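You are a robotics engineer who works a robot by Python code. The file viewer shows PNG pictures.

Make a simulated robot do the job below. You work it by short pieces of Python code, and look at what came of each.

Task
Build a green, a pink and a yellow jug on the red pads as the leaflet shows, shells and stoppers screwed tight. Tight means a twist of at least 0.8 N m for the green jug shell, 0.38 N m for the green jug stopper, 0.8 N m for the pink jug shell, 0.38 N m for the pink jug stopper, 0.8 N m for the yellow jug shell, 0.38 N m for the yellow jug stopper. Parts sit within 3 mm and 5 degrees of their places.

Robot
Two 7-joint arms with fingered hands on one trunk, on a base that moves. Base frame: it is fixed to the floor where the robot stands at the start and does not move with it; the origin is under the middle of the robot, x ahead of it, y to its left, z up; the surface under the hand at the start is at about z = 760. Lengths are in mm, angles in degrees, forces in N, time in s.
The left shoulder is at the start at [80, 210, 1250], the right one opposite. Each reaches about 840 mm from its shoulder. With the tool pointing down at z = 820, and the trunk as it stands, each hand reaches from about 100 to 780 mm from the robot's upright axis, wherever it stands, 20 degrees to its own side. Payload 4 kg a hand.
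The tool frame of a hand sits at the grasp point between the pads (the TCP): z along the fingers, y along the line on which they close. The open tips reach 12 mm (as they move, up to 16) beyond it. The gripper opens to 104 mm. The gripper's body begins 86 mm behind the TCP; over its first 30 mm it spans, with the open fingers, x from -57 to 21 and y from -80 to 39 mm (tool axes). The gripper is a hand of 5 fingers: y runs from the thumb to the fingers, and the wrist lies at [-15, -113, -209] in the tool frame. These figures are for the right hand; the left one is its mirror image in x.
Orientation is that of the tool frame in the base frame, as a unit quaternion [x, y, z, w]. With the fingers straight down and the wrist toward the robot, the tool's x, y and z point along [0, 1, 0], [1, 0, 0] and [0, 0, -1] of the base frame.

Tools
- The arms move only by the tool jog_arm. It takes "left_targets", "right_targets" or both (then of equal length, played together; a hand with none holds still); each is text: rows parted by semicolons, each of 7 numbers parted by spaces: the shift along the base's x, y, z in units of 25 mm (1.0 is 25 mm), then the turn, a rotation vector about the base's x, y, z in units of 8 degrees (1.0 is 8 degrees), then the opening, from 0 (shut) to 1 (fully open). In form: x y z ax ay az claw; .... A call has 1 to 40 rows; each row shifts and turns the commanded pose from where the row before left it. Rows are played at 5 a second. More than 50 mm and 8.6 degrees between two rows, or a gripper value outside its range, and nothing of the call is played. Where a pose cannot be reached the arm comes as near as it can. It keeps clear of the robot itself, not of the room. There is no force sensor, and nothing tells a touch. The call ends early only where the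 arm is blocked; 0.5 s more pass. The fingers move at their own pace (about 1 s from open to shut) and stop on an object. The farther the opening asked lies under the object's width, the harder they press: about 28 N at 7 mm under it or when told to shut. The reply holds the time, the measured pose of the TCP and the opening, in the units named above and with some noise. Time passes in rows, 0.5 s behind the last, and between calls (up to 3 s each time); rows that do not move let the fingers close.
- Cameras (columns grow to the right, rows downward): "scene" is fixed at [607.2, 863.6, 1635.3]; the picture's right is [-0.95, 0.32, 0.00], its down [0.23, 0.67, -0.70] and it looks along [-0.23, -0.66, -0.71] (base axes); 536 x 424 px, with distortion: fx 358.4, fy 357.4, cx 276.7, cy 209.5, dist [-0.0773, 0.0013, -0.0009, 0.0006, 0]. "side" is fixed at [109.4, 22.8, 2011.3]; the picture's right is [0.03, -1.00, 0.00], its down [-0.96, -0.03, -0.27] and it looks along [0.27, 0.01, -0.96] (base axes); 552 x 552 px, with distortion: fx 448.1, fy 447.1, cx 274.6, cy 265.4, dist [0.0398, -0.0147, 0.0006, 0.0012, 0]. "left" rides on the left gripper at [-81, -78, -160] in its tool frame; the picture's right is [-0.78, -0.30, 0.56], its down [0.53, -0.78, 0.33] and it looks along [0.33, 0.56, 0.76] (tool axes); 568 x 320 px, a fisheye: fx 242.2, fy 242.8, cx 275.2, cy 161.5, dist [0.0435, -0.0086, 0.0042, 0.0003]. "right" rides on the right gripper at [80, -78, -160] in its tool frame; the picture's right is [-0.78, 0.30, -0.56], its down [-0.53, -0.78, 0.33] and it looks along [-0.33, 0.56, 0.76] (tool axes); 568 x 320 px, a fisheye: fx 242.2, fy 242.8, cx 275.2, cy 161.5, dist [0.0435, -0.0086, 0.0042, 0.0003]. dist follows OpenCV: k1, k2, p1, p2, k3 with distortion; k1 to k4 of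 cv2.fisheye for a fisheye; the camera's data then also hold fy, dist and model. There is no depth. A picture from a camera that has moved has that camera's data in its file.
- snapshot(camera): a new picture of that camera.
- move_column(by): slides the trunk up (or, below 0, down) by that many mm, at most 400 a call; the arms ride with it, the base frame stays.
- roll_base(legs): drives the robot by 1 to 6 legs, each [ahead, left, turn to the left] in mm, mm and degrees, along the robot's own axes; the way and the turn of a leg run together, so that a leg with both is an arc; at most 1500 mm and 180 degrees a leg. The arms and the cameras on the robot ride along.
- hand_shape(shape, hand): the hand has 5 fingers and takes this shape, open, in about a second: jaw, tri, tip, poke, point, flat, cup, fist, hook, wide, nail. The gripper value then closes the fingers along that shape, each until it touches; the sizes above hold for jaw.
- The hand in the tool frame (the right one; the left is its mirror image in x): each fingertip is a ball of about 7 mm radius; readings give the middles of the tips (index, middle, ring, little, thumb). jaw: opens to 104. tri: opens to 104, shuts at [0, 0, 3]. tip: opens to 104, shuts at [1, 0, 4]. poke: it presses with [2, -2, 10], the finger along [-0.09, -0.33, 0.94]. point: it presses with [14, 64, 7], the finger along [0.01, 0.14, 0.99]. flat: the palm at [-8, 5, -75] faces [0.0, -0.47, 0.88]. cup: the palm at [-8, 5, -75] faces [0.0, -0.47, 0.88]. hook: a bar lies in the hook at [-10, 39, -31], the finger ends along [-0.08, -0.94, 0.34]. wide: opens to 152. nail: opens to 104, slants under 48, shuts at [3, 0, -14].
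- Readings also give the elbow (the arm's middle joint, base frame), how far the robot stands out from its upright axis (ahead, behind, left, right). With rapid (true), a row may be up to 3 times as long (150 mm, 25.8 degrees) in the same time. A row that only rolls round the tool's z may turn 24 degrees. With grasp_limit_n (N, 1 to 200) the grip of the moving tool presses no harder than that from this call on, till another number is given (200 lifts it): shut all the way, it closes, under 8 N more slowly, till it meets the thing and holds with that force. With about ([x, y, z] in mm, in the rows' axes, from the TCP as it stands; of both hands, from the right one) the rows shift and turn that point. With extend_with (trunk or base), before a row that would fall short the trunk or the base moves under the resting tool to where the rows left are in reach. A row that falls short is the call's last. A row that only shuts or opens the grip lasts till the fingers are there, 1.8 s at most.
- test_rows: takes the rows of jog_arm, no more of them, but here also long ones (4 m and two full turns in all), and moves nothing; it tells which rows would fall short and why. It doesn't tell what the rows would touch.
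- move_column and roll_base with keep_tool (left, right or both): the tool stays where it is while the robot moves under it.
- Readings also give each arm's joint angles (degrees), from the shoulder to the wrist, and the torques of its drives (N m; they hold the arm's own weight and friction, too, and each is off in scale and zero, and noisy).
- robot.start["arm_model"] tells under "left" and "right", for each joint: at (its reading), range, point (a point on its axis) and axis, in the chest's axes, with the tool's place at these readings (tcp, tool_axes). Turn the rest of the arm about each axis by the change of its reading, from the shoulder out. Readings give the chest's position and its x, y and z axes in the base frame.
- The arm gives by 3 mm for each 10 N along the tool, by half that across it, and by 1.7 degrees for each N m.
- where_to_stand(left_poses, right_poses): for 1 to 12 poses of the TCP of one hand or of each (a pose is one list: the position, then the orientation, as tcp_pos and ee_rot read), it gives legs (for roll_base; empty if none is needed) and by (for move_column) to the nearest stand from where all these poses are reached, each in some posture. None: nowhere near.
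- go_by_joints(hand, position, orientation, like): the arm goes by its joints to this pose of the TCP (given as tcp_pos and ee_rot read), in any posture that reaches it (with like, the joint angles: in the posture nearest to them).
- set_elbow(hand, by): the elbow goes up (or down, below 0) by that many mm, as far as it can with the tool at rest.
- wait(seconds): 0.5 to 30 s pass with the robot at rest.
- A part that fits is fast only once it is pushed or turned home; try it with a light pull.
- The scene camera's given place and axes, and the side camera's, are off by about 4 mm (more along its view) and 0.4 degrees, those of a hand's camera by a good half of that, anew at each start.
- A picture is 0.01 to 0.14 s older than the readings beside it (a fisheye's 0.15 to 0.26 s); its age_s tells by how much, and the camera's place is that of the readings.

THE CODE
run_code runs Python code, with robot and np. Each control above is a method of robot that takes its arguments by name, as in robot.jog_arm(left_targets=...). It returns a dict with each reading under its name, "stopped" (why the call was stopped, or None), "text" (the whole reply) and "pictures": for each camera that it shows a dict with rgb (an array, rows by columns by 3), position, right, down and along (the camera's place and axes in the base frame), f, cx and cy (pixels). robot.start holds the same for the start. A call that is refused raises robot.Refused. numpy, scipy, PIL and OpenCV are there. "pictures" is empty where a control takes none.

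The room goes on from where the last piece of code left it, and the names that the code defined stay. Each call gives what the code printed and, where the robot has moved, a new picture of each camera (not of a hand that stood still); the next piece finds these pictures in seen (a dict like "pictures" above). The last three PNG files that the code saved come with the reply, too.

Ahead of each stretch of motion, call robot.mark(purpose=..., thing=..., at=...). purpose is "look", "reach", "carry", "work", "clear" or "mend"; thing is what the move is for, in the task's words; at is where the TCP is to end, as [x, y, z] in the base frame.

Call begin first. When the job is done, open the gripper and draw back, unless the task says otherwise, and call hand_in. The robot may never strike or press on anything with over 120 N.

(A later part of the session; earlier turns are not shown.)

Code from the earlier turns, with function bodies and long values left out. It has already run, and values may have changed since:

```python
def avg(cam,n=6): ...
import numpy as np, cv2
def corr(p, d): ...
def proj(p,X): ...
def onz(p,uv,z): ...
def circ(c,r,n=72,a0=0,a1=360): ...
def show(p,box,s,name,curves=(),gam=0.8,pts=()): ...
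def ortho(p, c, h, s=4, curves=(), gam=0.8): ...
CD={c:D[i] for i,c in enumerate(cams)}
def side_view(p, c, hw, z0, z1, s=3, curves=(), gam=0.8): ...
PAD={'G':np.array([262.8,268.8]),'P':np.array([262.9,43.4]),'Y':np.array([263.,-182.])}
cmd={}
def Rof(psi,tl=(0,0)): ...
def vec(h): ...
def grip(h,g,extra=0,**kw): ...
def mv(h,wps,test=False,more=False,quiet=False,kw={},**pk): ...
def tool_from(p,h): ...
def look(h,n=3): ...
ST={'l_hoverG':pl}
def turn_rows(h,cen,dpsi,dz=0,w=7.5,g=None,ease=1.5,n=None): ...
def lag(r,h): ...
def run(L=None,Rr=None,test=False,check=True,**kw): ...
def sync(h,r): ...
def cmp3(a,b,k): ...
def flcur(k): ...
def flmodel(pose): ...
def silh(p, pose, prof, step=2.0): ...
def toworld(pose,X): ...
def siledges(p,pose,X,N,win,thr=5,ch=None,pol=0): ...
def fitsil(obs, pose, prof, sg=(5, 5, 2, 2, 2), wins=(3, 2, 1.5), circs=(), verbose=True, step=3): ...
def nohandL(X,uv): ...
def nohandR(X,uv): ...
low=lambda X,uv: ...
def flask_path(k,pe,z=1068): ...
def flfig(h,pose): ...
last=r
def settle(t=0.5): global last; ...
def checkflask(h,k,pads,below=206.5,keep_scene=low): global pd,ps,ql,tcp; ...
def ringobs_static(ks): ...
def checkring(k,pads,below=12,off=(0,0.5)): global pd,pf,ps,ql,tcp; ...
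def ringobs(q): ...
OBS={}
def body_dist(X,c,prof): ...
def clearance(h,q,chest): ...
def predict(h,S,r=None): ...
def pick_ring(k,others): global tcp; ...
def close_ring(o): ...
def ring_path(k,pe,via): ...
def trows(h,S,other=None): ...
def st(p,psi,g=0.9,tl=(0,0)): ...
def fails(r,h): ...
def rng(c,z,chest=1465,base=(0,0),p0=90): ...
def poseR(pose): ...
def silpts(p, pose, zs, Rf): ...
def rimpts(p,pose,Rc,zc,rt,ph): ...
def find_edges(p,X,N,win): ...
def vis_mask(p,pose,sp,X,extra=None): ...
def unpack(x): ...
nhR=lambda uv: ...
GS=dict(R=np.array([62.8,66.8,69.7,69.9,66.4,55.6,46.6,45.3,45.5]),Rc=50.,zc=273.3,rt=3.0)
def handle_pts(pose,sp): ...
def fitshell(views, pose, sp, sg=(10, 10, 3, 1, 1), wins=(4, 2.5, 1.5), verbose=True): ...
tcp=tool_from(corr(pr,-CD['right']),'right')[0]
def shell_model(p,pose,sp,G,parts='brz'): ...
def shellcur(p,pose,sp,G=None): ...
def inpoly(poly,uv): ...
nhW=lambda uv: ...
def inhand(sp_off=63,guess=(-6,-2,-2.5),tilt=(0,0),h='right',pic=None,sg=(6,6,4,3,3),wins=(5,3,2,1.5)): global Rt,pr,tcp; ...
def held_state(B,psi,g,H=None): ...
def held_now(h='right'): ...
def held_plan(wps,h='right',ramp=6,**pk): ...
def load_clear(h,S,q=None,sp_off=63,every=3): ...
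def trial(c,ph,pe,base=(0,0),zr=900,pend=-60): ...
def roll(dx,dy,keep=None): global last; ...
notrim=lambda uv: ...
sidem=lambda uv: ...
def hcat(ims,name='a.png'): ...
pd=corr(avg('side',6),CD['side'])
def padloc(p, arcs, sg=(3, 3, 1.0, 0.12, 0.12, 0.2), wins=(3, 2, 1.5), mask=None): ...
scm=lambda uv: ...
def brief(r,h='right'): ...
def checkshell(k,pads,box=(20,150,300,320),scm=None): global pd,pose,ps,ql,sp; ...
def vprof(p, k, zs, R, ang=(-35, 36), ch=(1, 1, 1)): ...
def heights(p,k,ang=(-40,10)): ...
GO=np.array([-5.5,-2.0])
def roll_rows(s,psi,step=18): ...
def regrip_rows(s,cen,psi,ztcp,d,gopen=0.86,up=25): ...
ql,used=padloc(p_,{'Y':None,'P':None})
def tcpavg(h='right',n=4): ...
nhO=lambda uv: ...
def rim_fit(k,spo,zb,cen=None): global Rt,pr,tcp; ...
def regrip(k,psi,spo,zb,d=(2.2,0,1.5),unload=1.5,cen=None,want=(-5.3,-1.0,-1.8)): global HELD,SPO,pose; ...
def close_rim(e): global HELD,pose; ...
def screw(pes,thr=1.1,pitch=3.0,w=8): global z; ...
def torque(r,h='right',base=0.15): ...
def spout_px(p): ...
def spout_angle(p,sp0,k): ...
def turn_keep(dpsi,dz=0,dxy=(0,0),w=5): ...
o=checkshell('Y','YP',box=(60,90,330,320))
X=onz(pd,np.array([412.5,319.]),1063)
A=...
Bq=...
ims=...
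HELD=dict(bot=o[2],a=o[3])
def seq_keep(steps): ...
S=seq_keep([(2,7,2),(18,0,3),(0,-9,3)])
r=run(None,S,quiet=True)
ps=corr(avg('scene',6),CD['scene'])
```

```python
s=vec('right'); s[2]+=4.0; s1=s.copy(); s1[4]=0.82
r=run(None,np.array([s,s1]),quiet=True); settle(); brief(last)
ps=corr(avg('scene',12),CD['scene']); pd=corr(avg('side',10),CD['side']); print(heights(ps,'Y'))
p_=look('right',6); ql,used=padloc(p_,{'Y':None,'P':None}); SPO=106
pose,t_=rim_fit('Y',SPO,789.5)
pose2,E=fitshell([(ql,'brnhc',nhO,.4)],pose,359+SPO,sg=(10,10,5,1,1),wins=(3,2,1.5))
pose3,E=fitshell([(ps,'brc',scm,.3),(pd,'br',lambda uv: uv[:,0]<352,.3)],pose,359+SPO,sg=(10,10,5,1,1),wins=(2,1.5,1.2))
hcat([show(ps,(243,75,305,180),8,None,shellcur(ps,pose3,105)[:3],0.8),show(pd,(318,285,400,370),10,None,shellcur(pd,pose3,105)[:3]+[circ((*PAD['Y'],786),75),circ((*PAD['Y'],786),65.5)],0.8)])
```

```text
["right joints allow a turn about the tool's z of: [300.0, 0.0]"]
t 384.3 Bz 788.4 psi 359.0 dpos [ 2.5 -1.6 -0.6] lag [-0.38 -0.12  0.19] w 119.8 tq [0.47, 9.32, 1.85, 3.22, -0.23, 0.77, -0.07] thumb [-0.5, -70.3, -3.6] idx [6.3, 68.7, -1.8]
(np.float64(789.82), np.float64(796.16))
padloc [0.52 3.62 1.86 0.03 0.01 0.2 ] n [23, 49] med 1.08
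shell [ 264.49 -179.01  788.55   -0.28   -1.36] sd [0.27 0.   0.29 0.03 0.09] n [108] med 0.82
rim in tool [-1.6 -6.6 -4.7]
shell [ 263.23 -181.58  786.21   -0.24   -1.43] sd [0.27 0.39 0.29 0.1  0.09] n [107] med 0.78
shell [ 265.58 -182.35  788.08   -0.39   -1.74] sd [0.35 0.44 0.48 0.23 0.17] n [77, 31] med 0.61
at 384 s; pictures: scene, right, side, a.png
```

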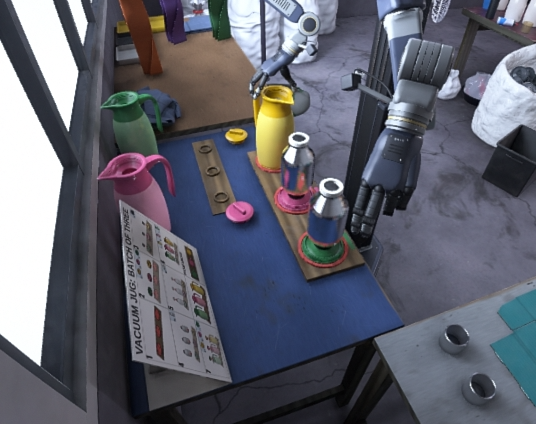

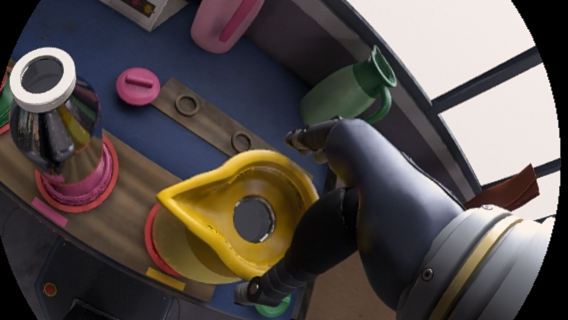

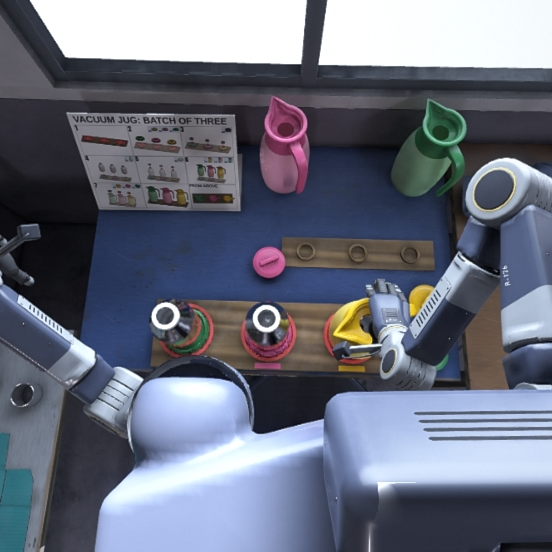

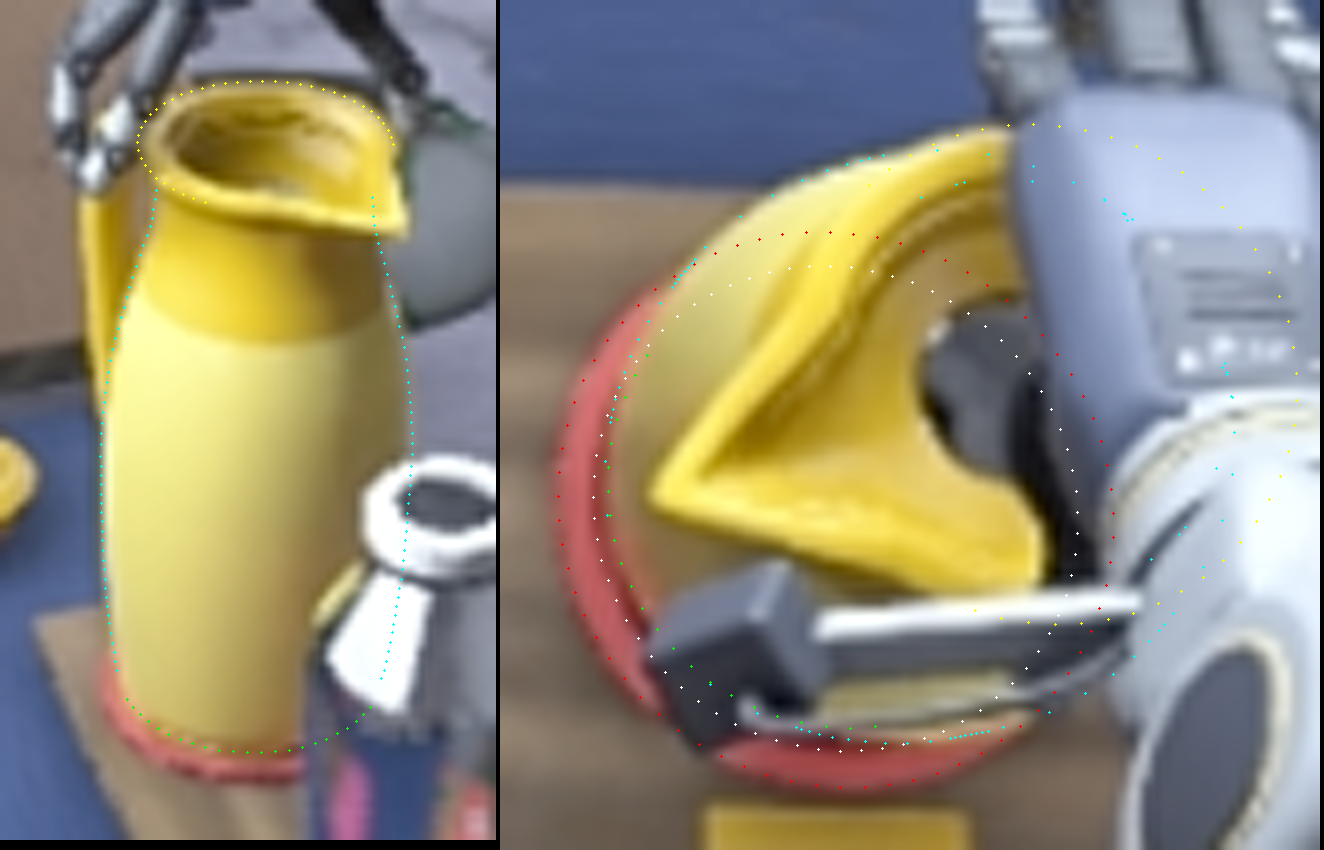

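```python
close_rim(t_-[-5.0,-1.0,-2.8])
B=held_now(); print(B, tcp-cmd['right']['p'])
r=run(None,held_plan([((B[0]-2.5,B[1]+0.3,B[2]+8),)],v=3,ramp=3,ease=.5),quiet=True); settle(); brief(last)
def foot(k,pads,scm_=None,sdm=None,z0=793):
    global ps,pd,ql,pose,pose3
    ps=corr(avg('scene',10),CD['scene']); pd=corr(avg('side',8),CD['side']); p_=look('right',5); sp=cmd['right']['psi']+SPO
    ql,used=padloc(p_,{j:None for j in pads})
    pose,t_,b_,a_=inhand(sp_off=SPO,guess=HELD['bot']+273.3*HELD['a'],tilt=HELD['a'][:2],pic=ql,sg=(6,6,1,3,3),wins=(3,2,1.5))
    pose3,E=fitshell([(ps,'brc',scm_,.3),(pd,'br',sdm,.3)],np.r_[pose[:2],z0,pose[3:]],sp,sg=(10,10,5,1,1),wins=(2,1.5,1.2))
    print('hand',(pose[:2]-PAD[k]).round(1),pose[3:].round(2),' fixed',(pose3[:2]-PAD[k]).round(1),'z %.1f'%pose3[2],pose3[3:].round(2))
    u=proj(ps,np.r_[PAD[k],900]); v=proj(pd,np.r_[PAD[k],900])
    hcat([show(ps,(int(u[0])-32,int(u[1])-60,int(u[0])+32,int(u[1])+45),8,None,shellcur(ps,pose3,sp)[:3],0.8),show(pd,(int(v[0])-42,int(v[1])-42,int(v[0])+42,int(v[1])+42),10,None,shellcur(pd,pose3,sp)[:3]+[circ((*PAD[k],786),75),circ((*PAD[k],786),65.5)],0.8)])
    return pose,t_,b_,a_
o=foot('Y','YP',scm,lambda uv: uv[:,0]<352)
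```

```text
["right joints allow a turn about the tool's z of: [300.0, 0.0]"]
shell [ 253.3  -172.01  789.53    2.32    1.48] sd [0.26 0.22 0.35 0.05 0.06] n [101] med 1.23
rim in tool [-7.96  2.13 -1.52] bottom in tool [  7.57   0.11 271.33]
t 385.9 Bz 790.2 psi 359.0 dpos [ 2.6 -0.8 -1.8] lag [-0.38  0.53  0.19] w 97.7 tq [0.28, 8.99, 1.61, 2.28, -0.34, 0.79, -0.03] thumb [-1.3, -58.5, 2.2] idx [6.2, 53.1, 4.2]
held [ 254.73 -167.65  790.21] tcp-cmd [ 2.04 -2.28 -0.69]
[ 254.73 -167.65  790.21] [ 2.04 -2.28 -0.69]
["right joints allow a turn about the tool's z of: [300.0, -20.0]"]
t 387.8 Bz 798.2 psi 359.0 dpos [ 2.9 -0.7 -1.9] lag [-0.22  0.32  0.26] w 97.6 tq [0.71, 9.85, 2.66, 3.52, -0.56, 1.39, 0.04] thumb [0.2, -59.6, 2.8] idx [5.8, 52.8, 4.4]
padloc [ 0.22  1.92  0.52  0.08 -0.03 -0.11] n [6, 50] med 0.82
shell [ 252.95 -171.64  794.41   -0.85    0.2 ] sd [0.3  0.45 0.42 0.12 0.1 ] n [72] med 1.24
rim in tool [-5.6   1.11 -1.47] bottom in tool [  6.73  -0.57 271.54]
shell [ 262.75 -183.14  785.28   -0.22   -3.64] sd [0.49 0.92 0.6  0.17 0.19] n [79, 11] med 0.59
hand [-9.3  9.6] [-0.85  0.2 ]  fixed [ 0.5 -1.9] z 785.3 [-0.22 -3.64]
at 389 s; pictures: scene, right, side, a.png
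```

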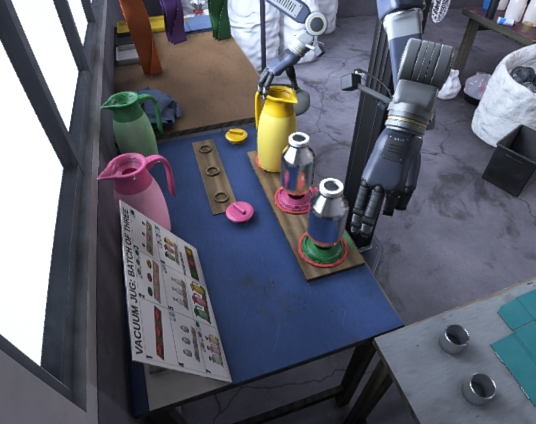

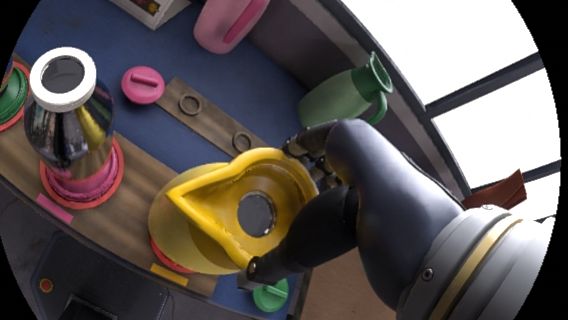

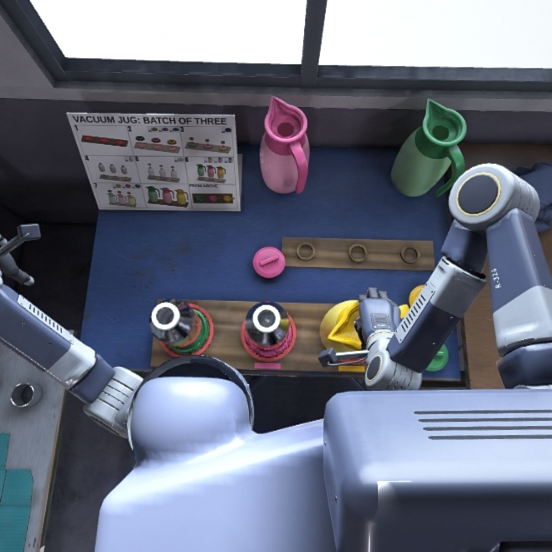

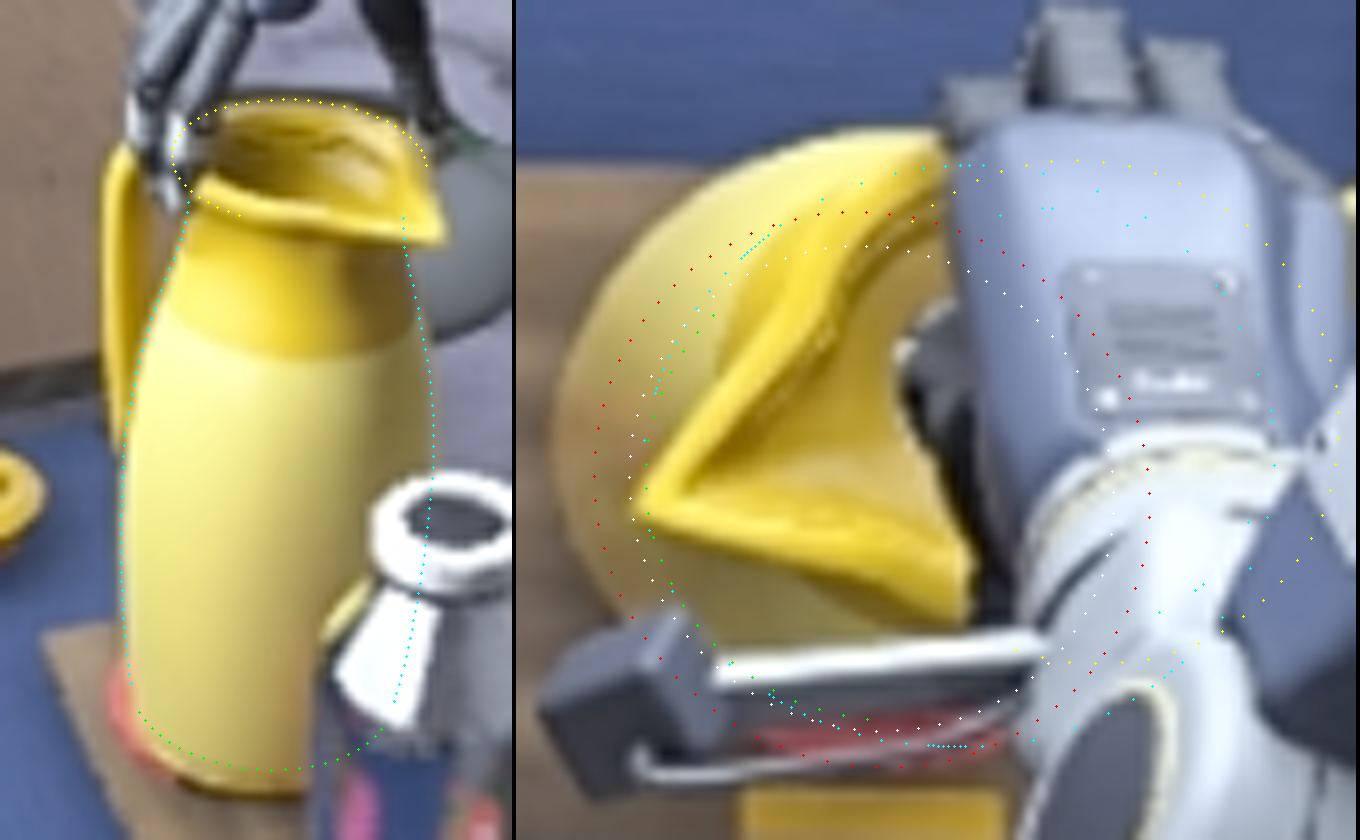

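```python
def score_pose(views,pose,sp):
    tot=0;n_=0
    for v,parts,mk,s_ in views:
        X,N,M,T=shell_model(v,pose,sp,GS,parts); e,n,good=find_edges(v,X,N,2); m=M&vis_mask(v,pose,sp,X,mk)
        if 'b' in parts:
            top=np.array(pose[:3])+poseR(pose)@[0,0,273.3]; d=X-v['position']; k=(top[2]-v['position'][2])/d[:,2]
            m&=~((T==0)&(np.linalg.norm(v['position']+k[:,None]*d-top,axis=1)<57)&(k<1))
        rr=np.abs(((proj(v,X)-e)*n).sum(1)); tot+=(good&m&(rr<.6)).sum(); n_+=m.sum()
    return tot/n_
def fit_multi(views,top,sp,tilts,sg=(10,10,3,2,2)):
    best=[]
    for tx,ty in tilts:
        p0=np.r_[0,0,0,tx,ty]; p0[:3]=top-273.3*poseR(p0)[:,2]
        po_,E=fitshell(views,p0,sp,sg=sg,wins=(3,2,1.5),verbose=False); best.append((score_pose(views,po_,sp),po_))
    best.sort(key=lambda b:-b[0])
    for b in best[:3]: print('score %.2f'%b[0],b[1].round(1))
    return best[0][1],best[0][0]
p_=look('right',5); tcp,Rt=tool_from(corr(p_,-CD['right']),'right')[:2]; print(tcp,cmd['right']['tl'])
top0=tcp+Rt@np.array([-5.5,0,-1.5]); sp=359+SPO
views=[(p_,'brnhc',nhW,.4),(ps,'brcz',scm,.3),(pd,'bz',lambda uv: uv[:,0]<345,.3)]
pose,sc=fit_multi(views,top0,sp,[(tx,ty) for tx in (2,4,6) for ty in (-5,-3,-1)])
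u=proj(ps,np.r_[PAD['Y'],900]); v=proj(pd,np.r_[PAD['Y'],900])
hcat([show(ps,(int(u[0])-32,int(u[1])-60,int(u[0])+32,int(u[1])+45),8,None,shellcur(ps,pose,sp)[:3],0.8),show(pd,(int(v[0])-48,int(v[1])-42,int(v[0])+32,int(v[1])+42),8,None,shellcur(pd,pose,sp)[:3]+[circ((*PAD['Y'],786),75)],0.8),show(p_,(130,130,320,310),4,None,shellcur(p_,pose,sp),0.8)])
brief(last)
```

```text
[ 253.77 -160.82 1066.69] [-3.26 -0.37]
score 0.64 [ 269.9 -158.8  795.6    1.7   -3.5]
score 0.63 [ 269.9 -158.7  795.5    1.7   -3.5]
score 0.63 [ 269.9 -158.7  795.5    1.7   -3.5]
t 387.8 Bz 798.2 psi 359.0 dpos [ 2.9 -0.7 -1.9] lag [-0.22  0.32  0.26] w 97.6 tq [0.71, 9.85, 2.66, 3.52, -0.56, 1.39, 0.04] thumb [0.2, -59.6, 2.8] idx [5.8, 52.8, 4.4]
at 389 s; pictures: a.png
```

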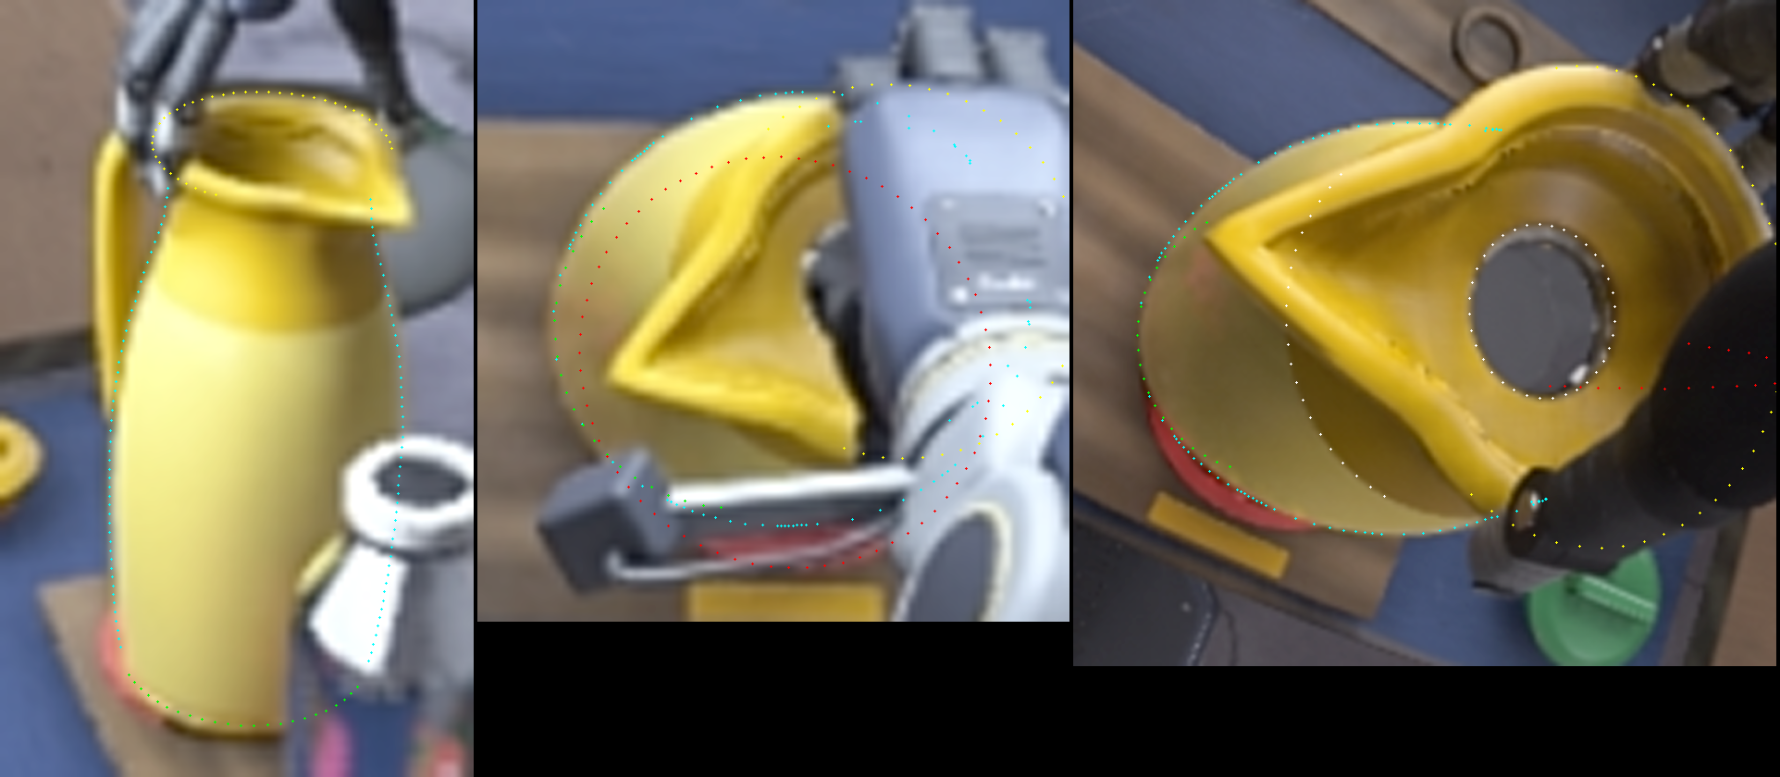

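```python
def held_from(pose):
    global HELD
    c_=cmd['right']; Rc=Rof(c_['psi'],c_['tl']); HELD=dict(bot=Rc.T@(pose[:3]-c_['p']),a=Rc.T@poseR(pose)[:,2]); print('HELD',HELD)
held_from(pose)
B=held_now()
S=held_plan([((B[0]-2,B[1]-4,B[2]+6),),((*PAD['Y'],800.5),)],n=8,blend=3,ramp=8,ease=1.5); print(S.round(1))
r=run(None,S,quiet=True); settle(); brief(last)
def foot(k,scm_,sdm,spread=0):
    global ps,pd,p_,pose,tcp,Rt,sp
    ps=corr(avg('scene',10),CD['scene']); pd=corr(avg('side',8),CD['side']); p_=look('right',5); sp=cmd['right']['psi']+SPO
    tcp,Rt=tool_from(corr(p_,-CD['right']),'right')[:2]; c_=cmd['right']; Rc=Rof(c_['psi'],c_['tl'])
    top0=c_['p']+Rc@(HELD['bot']+273.3*HELD['a']); t0=np.degrees(np.cross([0,0,1.],Rc@HELD['a']))[:2]
    views=[(p_,'brnhc',nhW,.6),(ps,'brc',scm_,.3),(pd,'bz',sdm,.3)]
    pose,sc=fit_multi(views,top0,sp,[t0+d_ for d_ in ([(0,0)]+([(1.5,0),(-1.5,0),(0,1.5),(0,-1.5)] if spread else []))])
    print('foot rel pad',(pose[:2]-PAD[k]).round(1),'z %.1f'%pose[2],'tilt',pose[3:].round(2))
    u=proj(ps,np.r_[PAD[k],900]); v=proj(pd,np.r_[PAD[k],900])
    hcat([show(ps,(int(u[0])-32,int(u[1])-60,int(u[0])+32,int(u[1])+45),8,None,shellcur(ps,pose,sp)[:3],0.8),show(pd,(int(v[0])-42,int(v[1])-42,int(v[0])+38,int(v[1])+42),8,None,shellcur(pd,pose,sp)[:3]+[circ((*PAD[k],786),75),circ((*PAD[k],786),65.5)],0.8),show(p_,(130,130,320,310),4,None,shellcur(p_,pose,sp)+[circ((*PAD[k],786),75)],0.8)])
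    return pose,sc
pose,sc=foot('Y',scm,lambda uv: uv[:,0]<350,1)
```

```text
HELD {'bot': array([ 16.56,  17.66, 273.58]), 'a': array([-0.09, -0.05, -0.99])}
[[ 252.  -159.1 1070.7  359.     0.6   -3.5    0.1]
 [ 253.1 -160.3 1073.9  359.     0.6   -3.7    0.5]
 [ 253.9 -162.5 1075.6  359.     0.6   -3.9    1. ]
 [ 254.9 -165.3 1075.5  359.     0.6   -4.1    1.4]
 [ 255.8 -168.1 1075.3  359.     0.6   -4.3    1.8]
 [ 256.8 -170.8 1075.2  359.     0.6   -4.5    2.3]
 [ 257.7 -173.6 1075.   359.     0.6   -4.7    2.7]
 [ 259.5 -173.8 1075.   359.     0.6   -4.9    3.2]]
["right joints allow a turn about the tool's z of: [300.0, -20.0]"]
t 391.3 Bz 800.5 psi 359.0 dpos [ 2.5 -1.5 -1. ] lag [-0.12 -0.11  0.36] w 97.7 tq [0.06, 9.89, 2.6, 3.68, -0.49, 1.23, -0.02] thumb [-0.9, -59.1, 2.1] idx [5.8, 50.7, 4.0]
score 0.66 [ 263.5 -175.4  801.5    1.3   -0.5]
score 0.65 [ 263.5 -175.3  801.5    1.3   -0.5]
score 0.65 [ 263.5 -175.3  801.5    1.3   -0.5]
foot rel pad [1.2 5.9] z 801.5 tilt [ 1.28 -0.47]
at 392 s; pictures: scene, right, side, a.png
```

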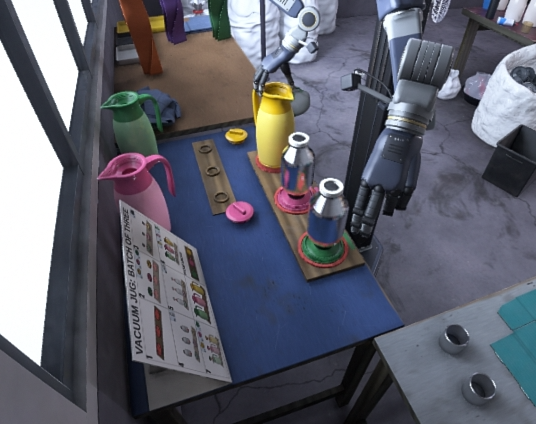

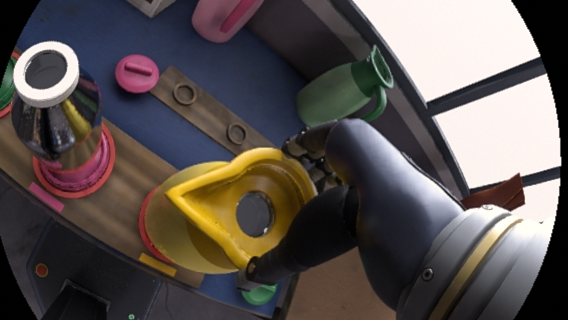

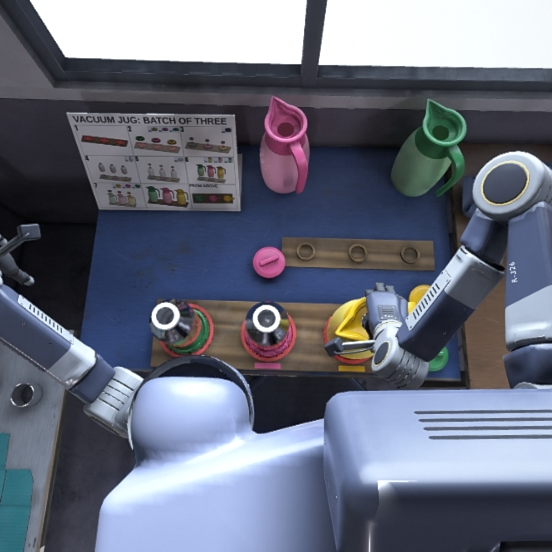

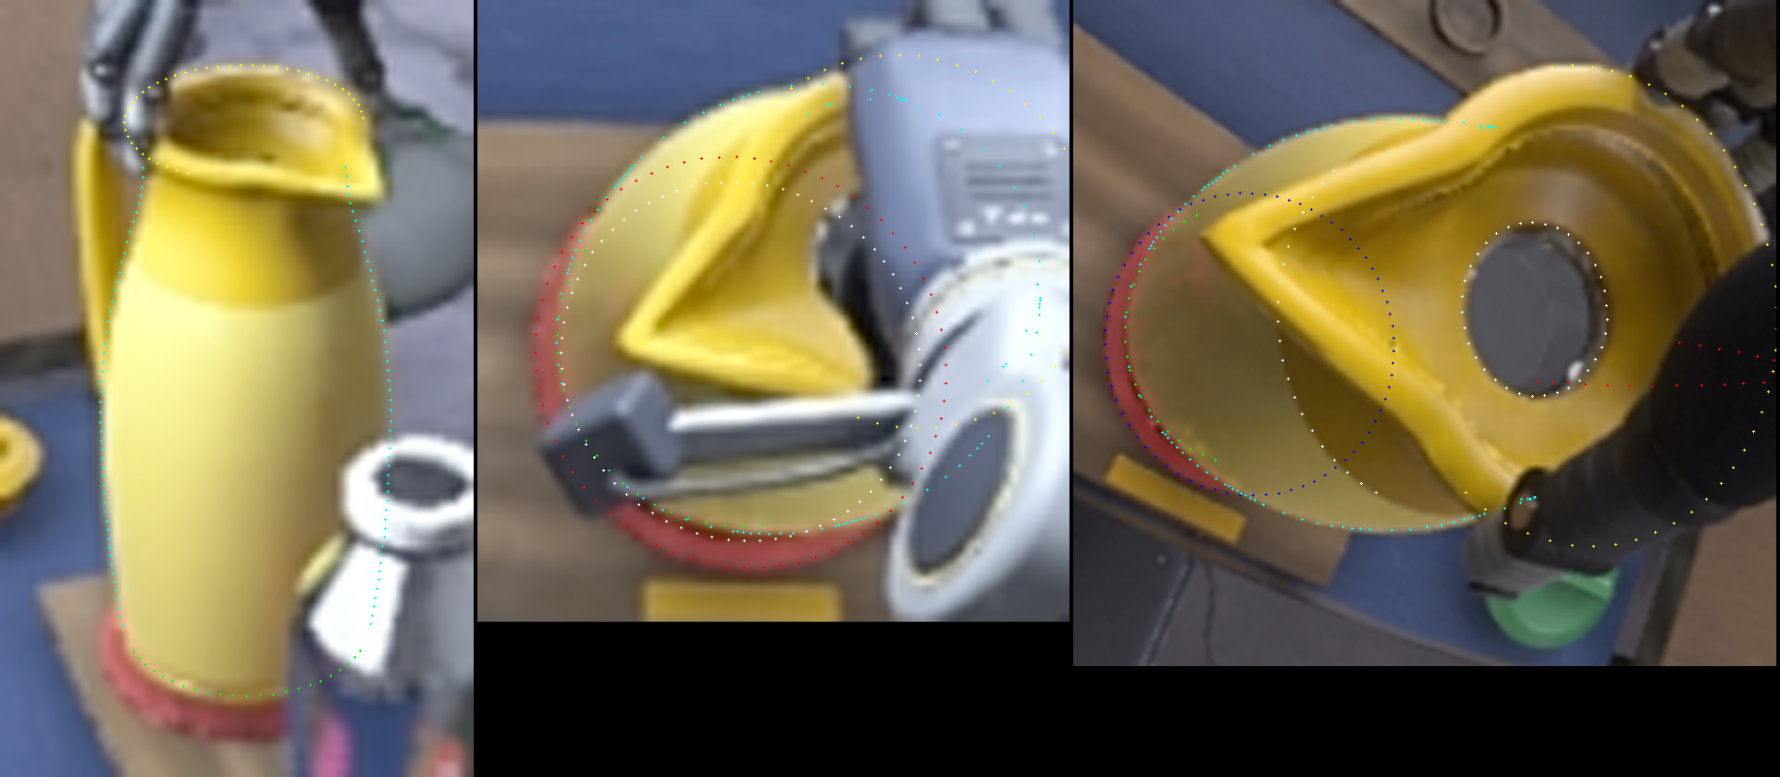

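```python
held_from(pose); p=cmd['right']['p'].copy(); d=np.r_[PAD['Y']-pose[:2]+[-0.3,0],0]
r=mv('right',[(p+d+[0,0,-3],),(p+d+[0,0,793.3-pose[2]],)],v=3,blend=2,ease=1,quiet=True); settle(); brief(last)
pose,sc=foot('Y',scm,lambda uv: uv[:,0]<350,0)
ql,used=padloc(p_,{'Y':None,'P':None},sg=(3,3,1,.1,.1,.1)); po_,E=fitshell([(ql,'brnhc',nhW,.4)],pose,sp,sg=(10,10,5,1,1),wins=(3,2,1.5)); print(po_[:2]-PAD['Y'])
po_,E=fitshell([(ps,'brc',scm,.3),(pd,'bz',lambda uv: uv[:,0]<350,.3)],pose,sp,sg=(10,10,5,1,1),wins=(2,1.5,1.2)); print(po_[:2]-PAD['Y'])
```

```text
HELD {'bot': array([ 22.41,  18.72, 272.03]), 'a': array([-0.11, -0.06, -0.99])}
["right joints allow a turn about the tool's z of: [300.0, -20.0]"]
t 393.9 Bz 793.3 psi 359.0 dpos [ 3.6 -1.7 -1.9] lag [-0.12 -0.11  0.36] w 97.4 tq [0.38, 10.62, 2.49, 3.67, -0.46, 1.28, 0.01] thumb [-0.9, -59.1, 2.1] idx [5.8, 50.7, 4.0]
score 0.57 [ 262.6 -180.2  793.2    1.6   -0.4]
foot rel pad [0.4 1.1] z 793.2 tilt [ 1.63 -0.35]
padloc [-2.74  3.56  1.67  0.01  0.    0.05] n [30, 49] med 1.15
shell [ 261.7  -181.15  791.55    1.43   -0.97] sd [0.21 0.27 0.43 0.08 0.08] n [111] med 0.65
[-0.52  0.14]
shell [ 262.75 -179.8   789.99    2.33   -1.23] sd [0.37 0.43 0.44 0.21 0.17] n [83, 48] med 0.94
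[0.52 1.49]
at 394 s; pictures: scene, right, side, a.png
```

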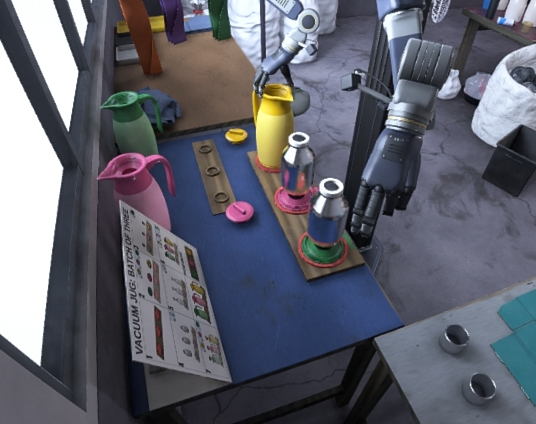

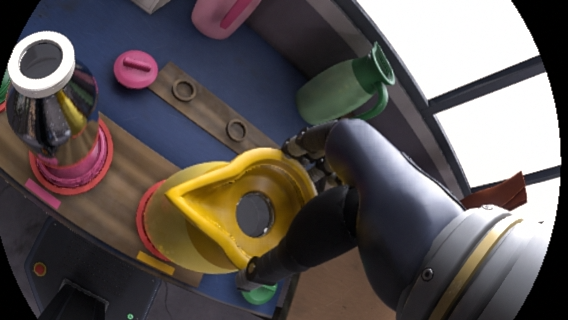

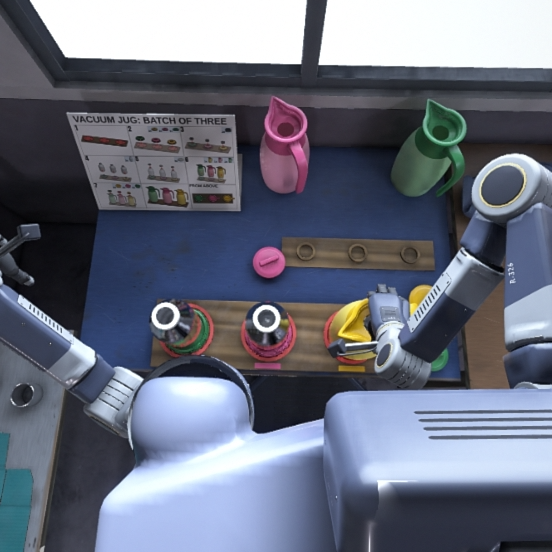

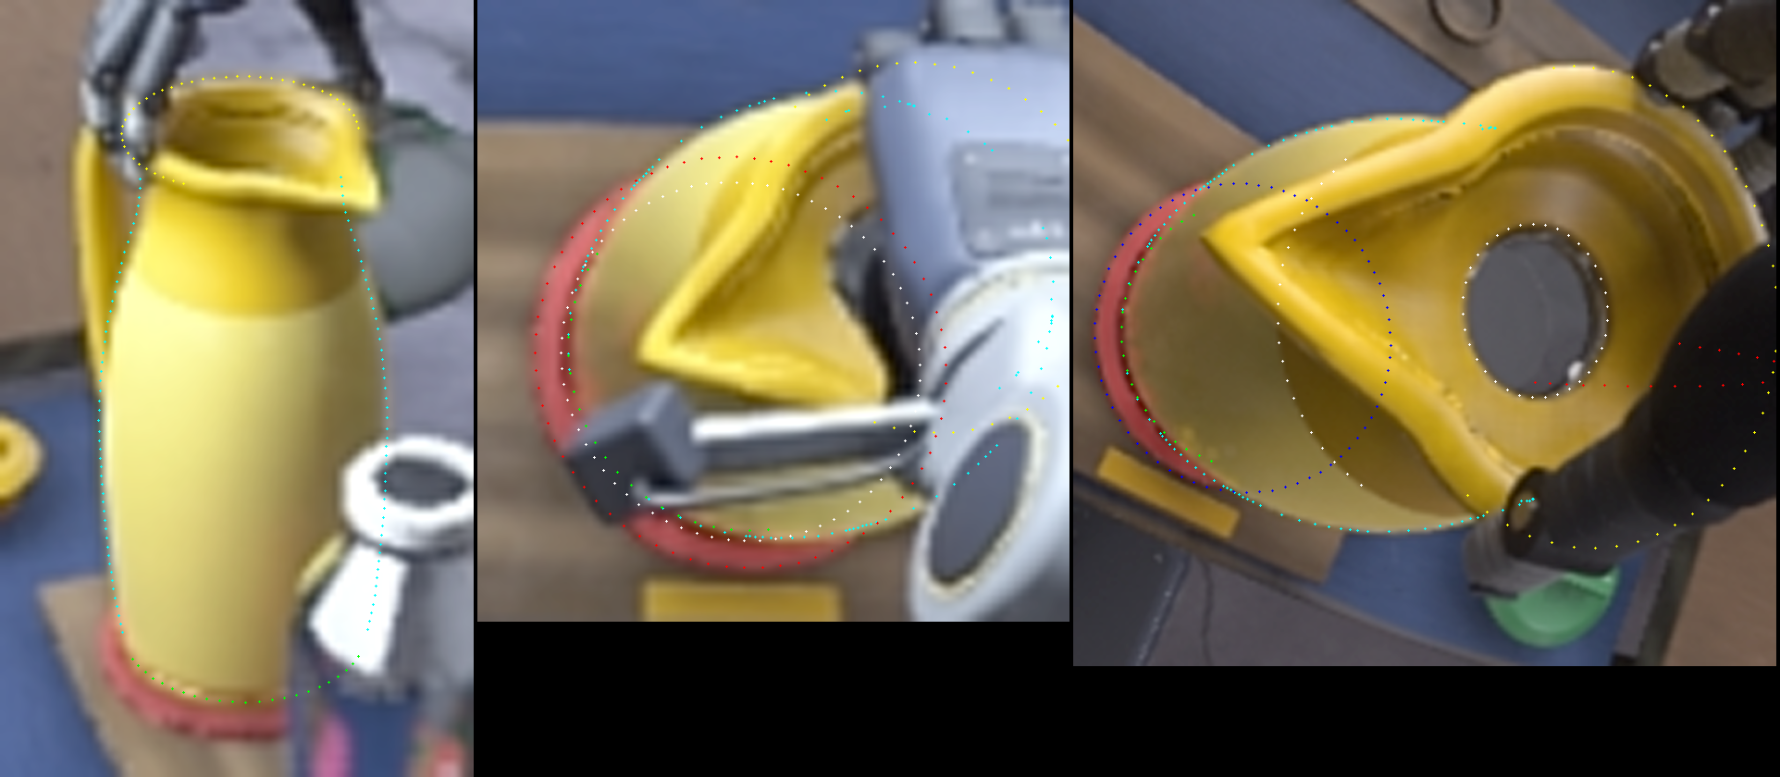

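```python
p=cmd['right']['p'].copy()
r=mv('right',[(p+[-0.4,-0.8,-2.5],),(p+[-0.4,-0.8,-5.0],),(p+[1.5,3.5,-6.5],)],v=2.2,blend=1,ease=.5,quiet=True); brief(r)
ps=corr(avg('scene',8),CD['scene']); print(heights(ps,'Y'))
r=grip('right',0.85,quiet=True); settle()
ps=corr(avg('scene',12),CD['scene']); pd=corr(avg('side',10),CD['side']); print(heights(ps,'Y')); p_=look('right',5)
views=[(p_,'brnhc',nhO,.8),(ps,'brc',scm,.3),(pd,'bz',lambda uv: uv[:,0]<350,.3)]
pose,sc=fit_multi(views,np.r_[PAD['Y'],1061],sp,[(0,0),(1,0),(-1,0),(0,1),(0,-1)])
hcat([show(ps,(243,75,305,180),8,None,shellcur(ps,pose,105)[:3],0.8),show(pd,(318,285,400,370),8,None,shellcur(pd,pose,105)[:3]+[circ((*PAD['Y'],786),75),circ((*PAD['Y'],786),65.5)],0.8),show(ps,(243,130,297,180),12,None,[],0.8)])
```

```text
["right joints allow a turn about the tool's z of: [300.0, -20.0]"]
t 395.3 Bz 786.8 psi 359.0 dpos [ 2.  -2.3  0.5] lag [-0.12 -0.11  0.36] w 98.4 tq [1.6, 9.92, 1.71, 2.84, -0.26, 1.02, -0.02] thumb [-0.1, -60.7, 1.4] idx [5.8, 50.7, 4.0]
(np.float64(791.14), np.float64(797.8))
["right joints allow a turn about the tool's z of: [300.0, -20.0]"]
(np.float64(788.03), np.float64(794.1))
score 0.70 [ 262.2 -179.5  787.2    0.7    0.3]
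score 0.70 [ 262.2 -179.4  787.2    0.7    0.3]
score 0.70 [ 262.2 -179.4  787.2    0.7    0.3]
at 398 s; pictures: scene, right, side, a.png
```

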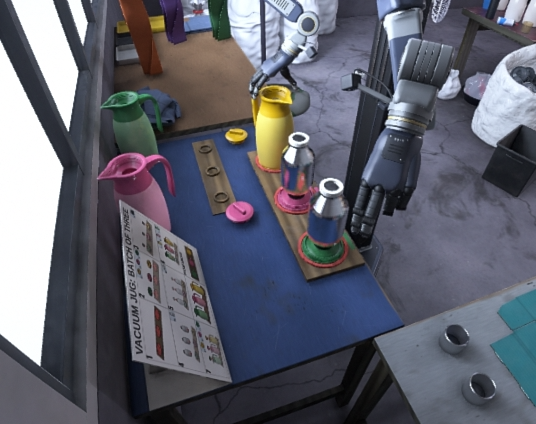

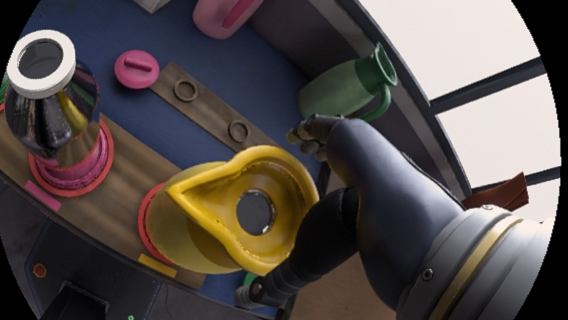

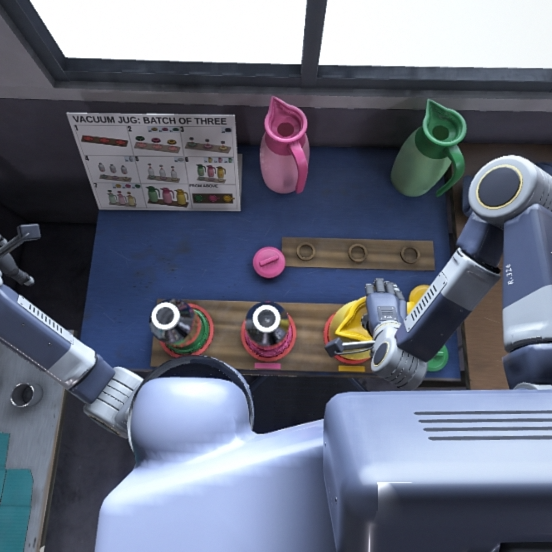

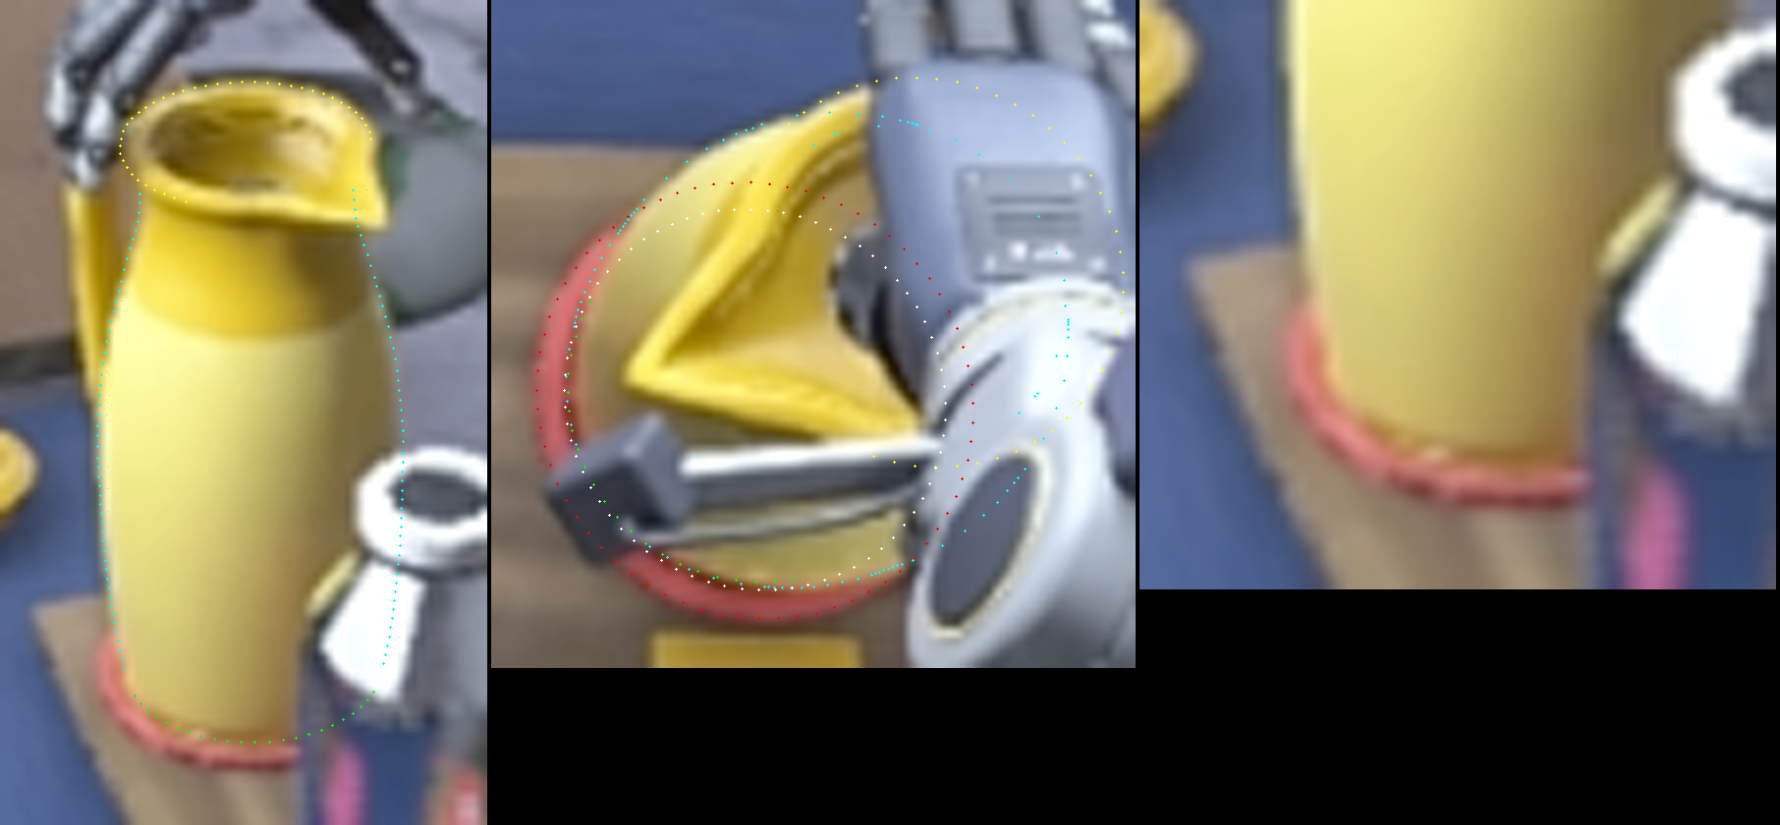

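```python
ps=corr(avg('scene',4),CD['scene']); pd=corr(avg('side',4),CD['side'])
hcat([cv2.resize(ps['rgb'],None,fx=3,fy=3,interpolation=cv2.INTER_CUBIC)],'a.png')
hcat([cv2.resize(pd['rgb'],None,fx=2.5,fy=2.5,interpolation=cv2.INTER_CUBIC)],'b.png')
print(GO, OBS)
```

```text
[-5.5 -2. ] {'G': (array([262.24, 269.27]), array([[ 786,   75],
       [ 800,   64],
       [ 830,   45],
       [ 863,   53],
       [ 962,   53],
       [1010,   26],
       [1019,   30],
       [1032,   30]])), 'P': (array([262.12,  43.97]), array([[ 786,   75],
       [ 800,   64],
       [ 830,   45],
       [ 863,   53],
       [ 962,   53],
       [1010,   26],
       [1019,   30],
       [1032,   30]])), 'Y': (array([ 262.23, -181.29]), array([[ 786,   75],
       [ 800,   64],
       [ 830,   45],
       [ 863,   53],
       [ 962,   53],
       [1010,   26],
       [1019,   30],
       [1032,   30]]))}
at 398 s; pictures: a.png, b.png
```

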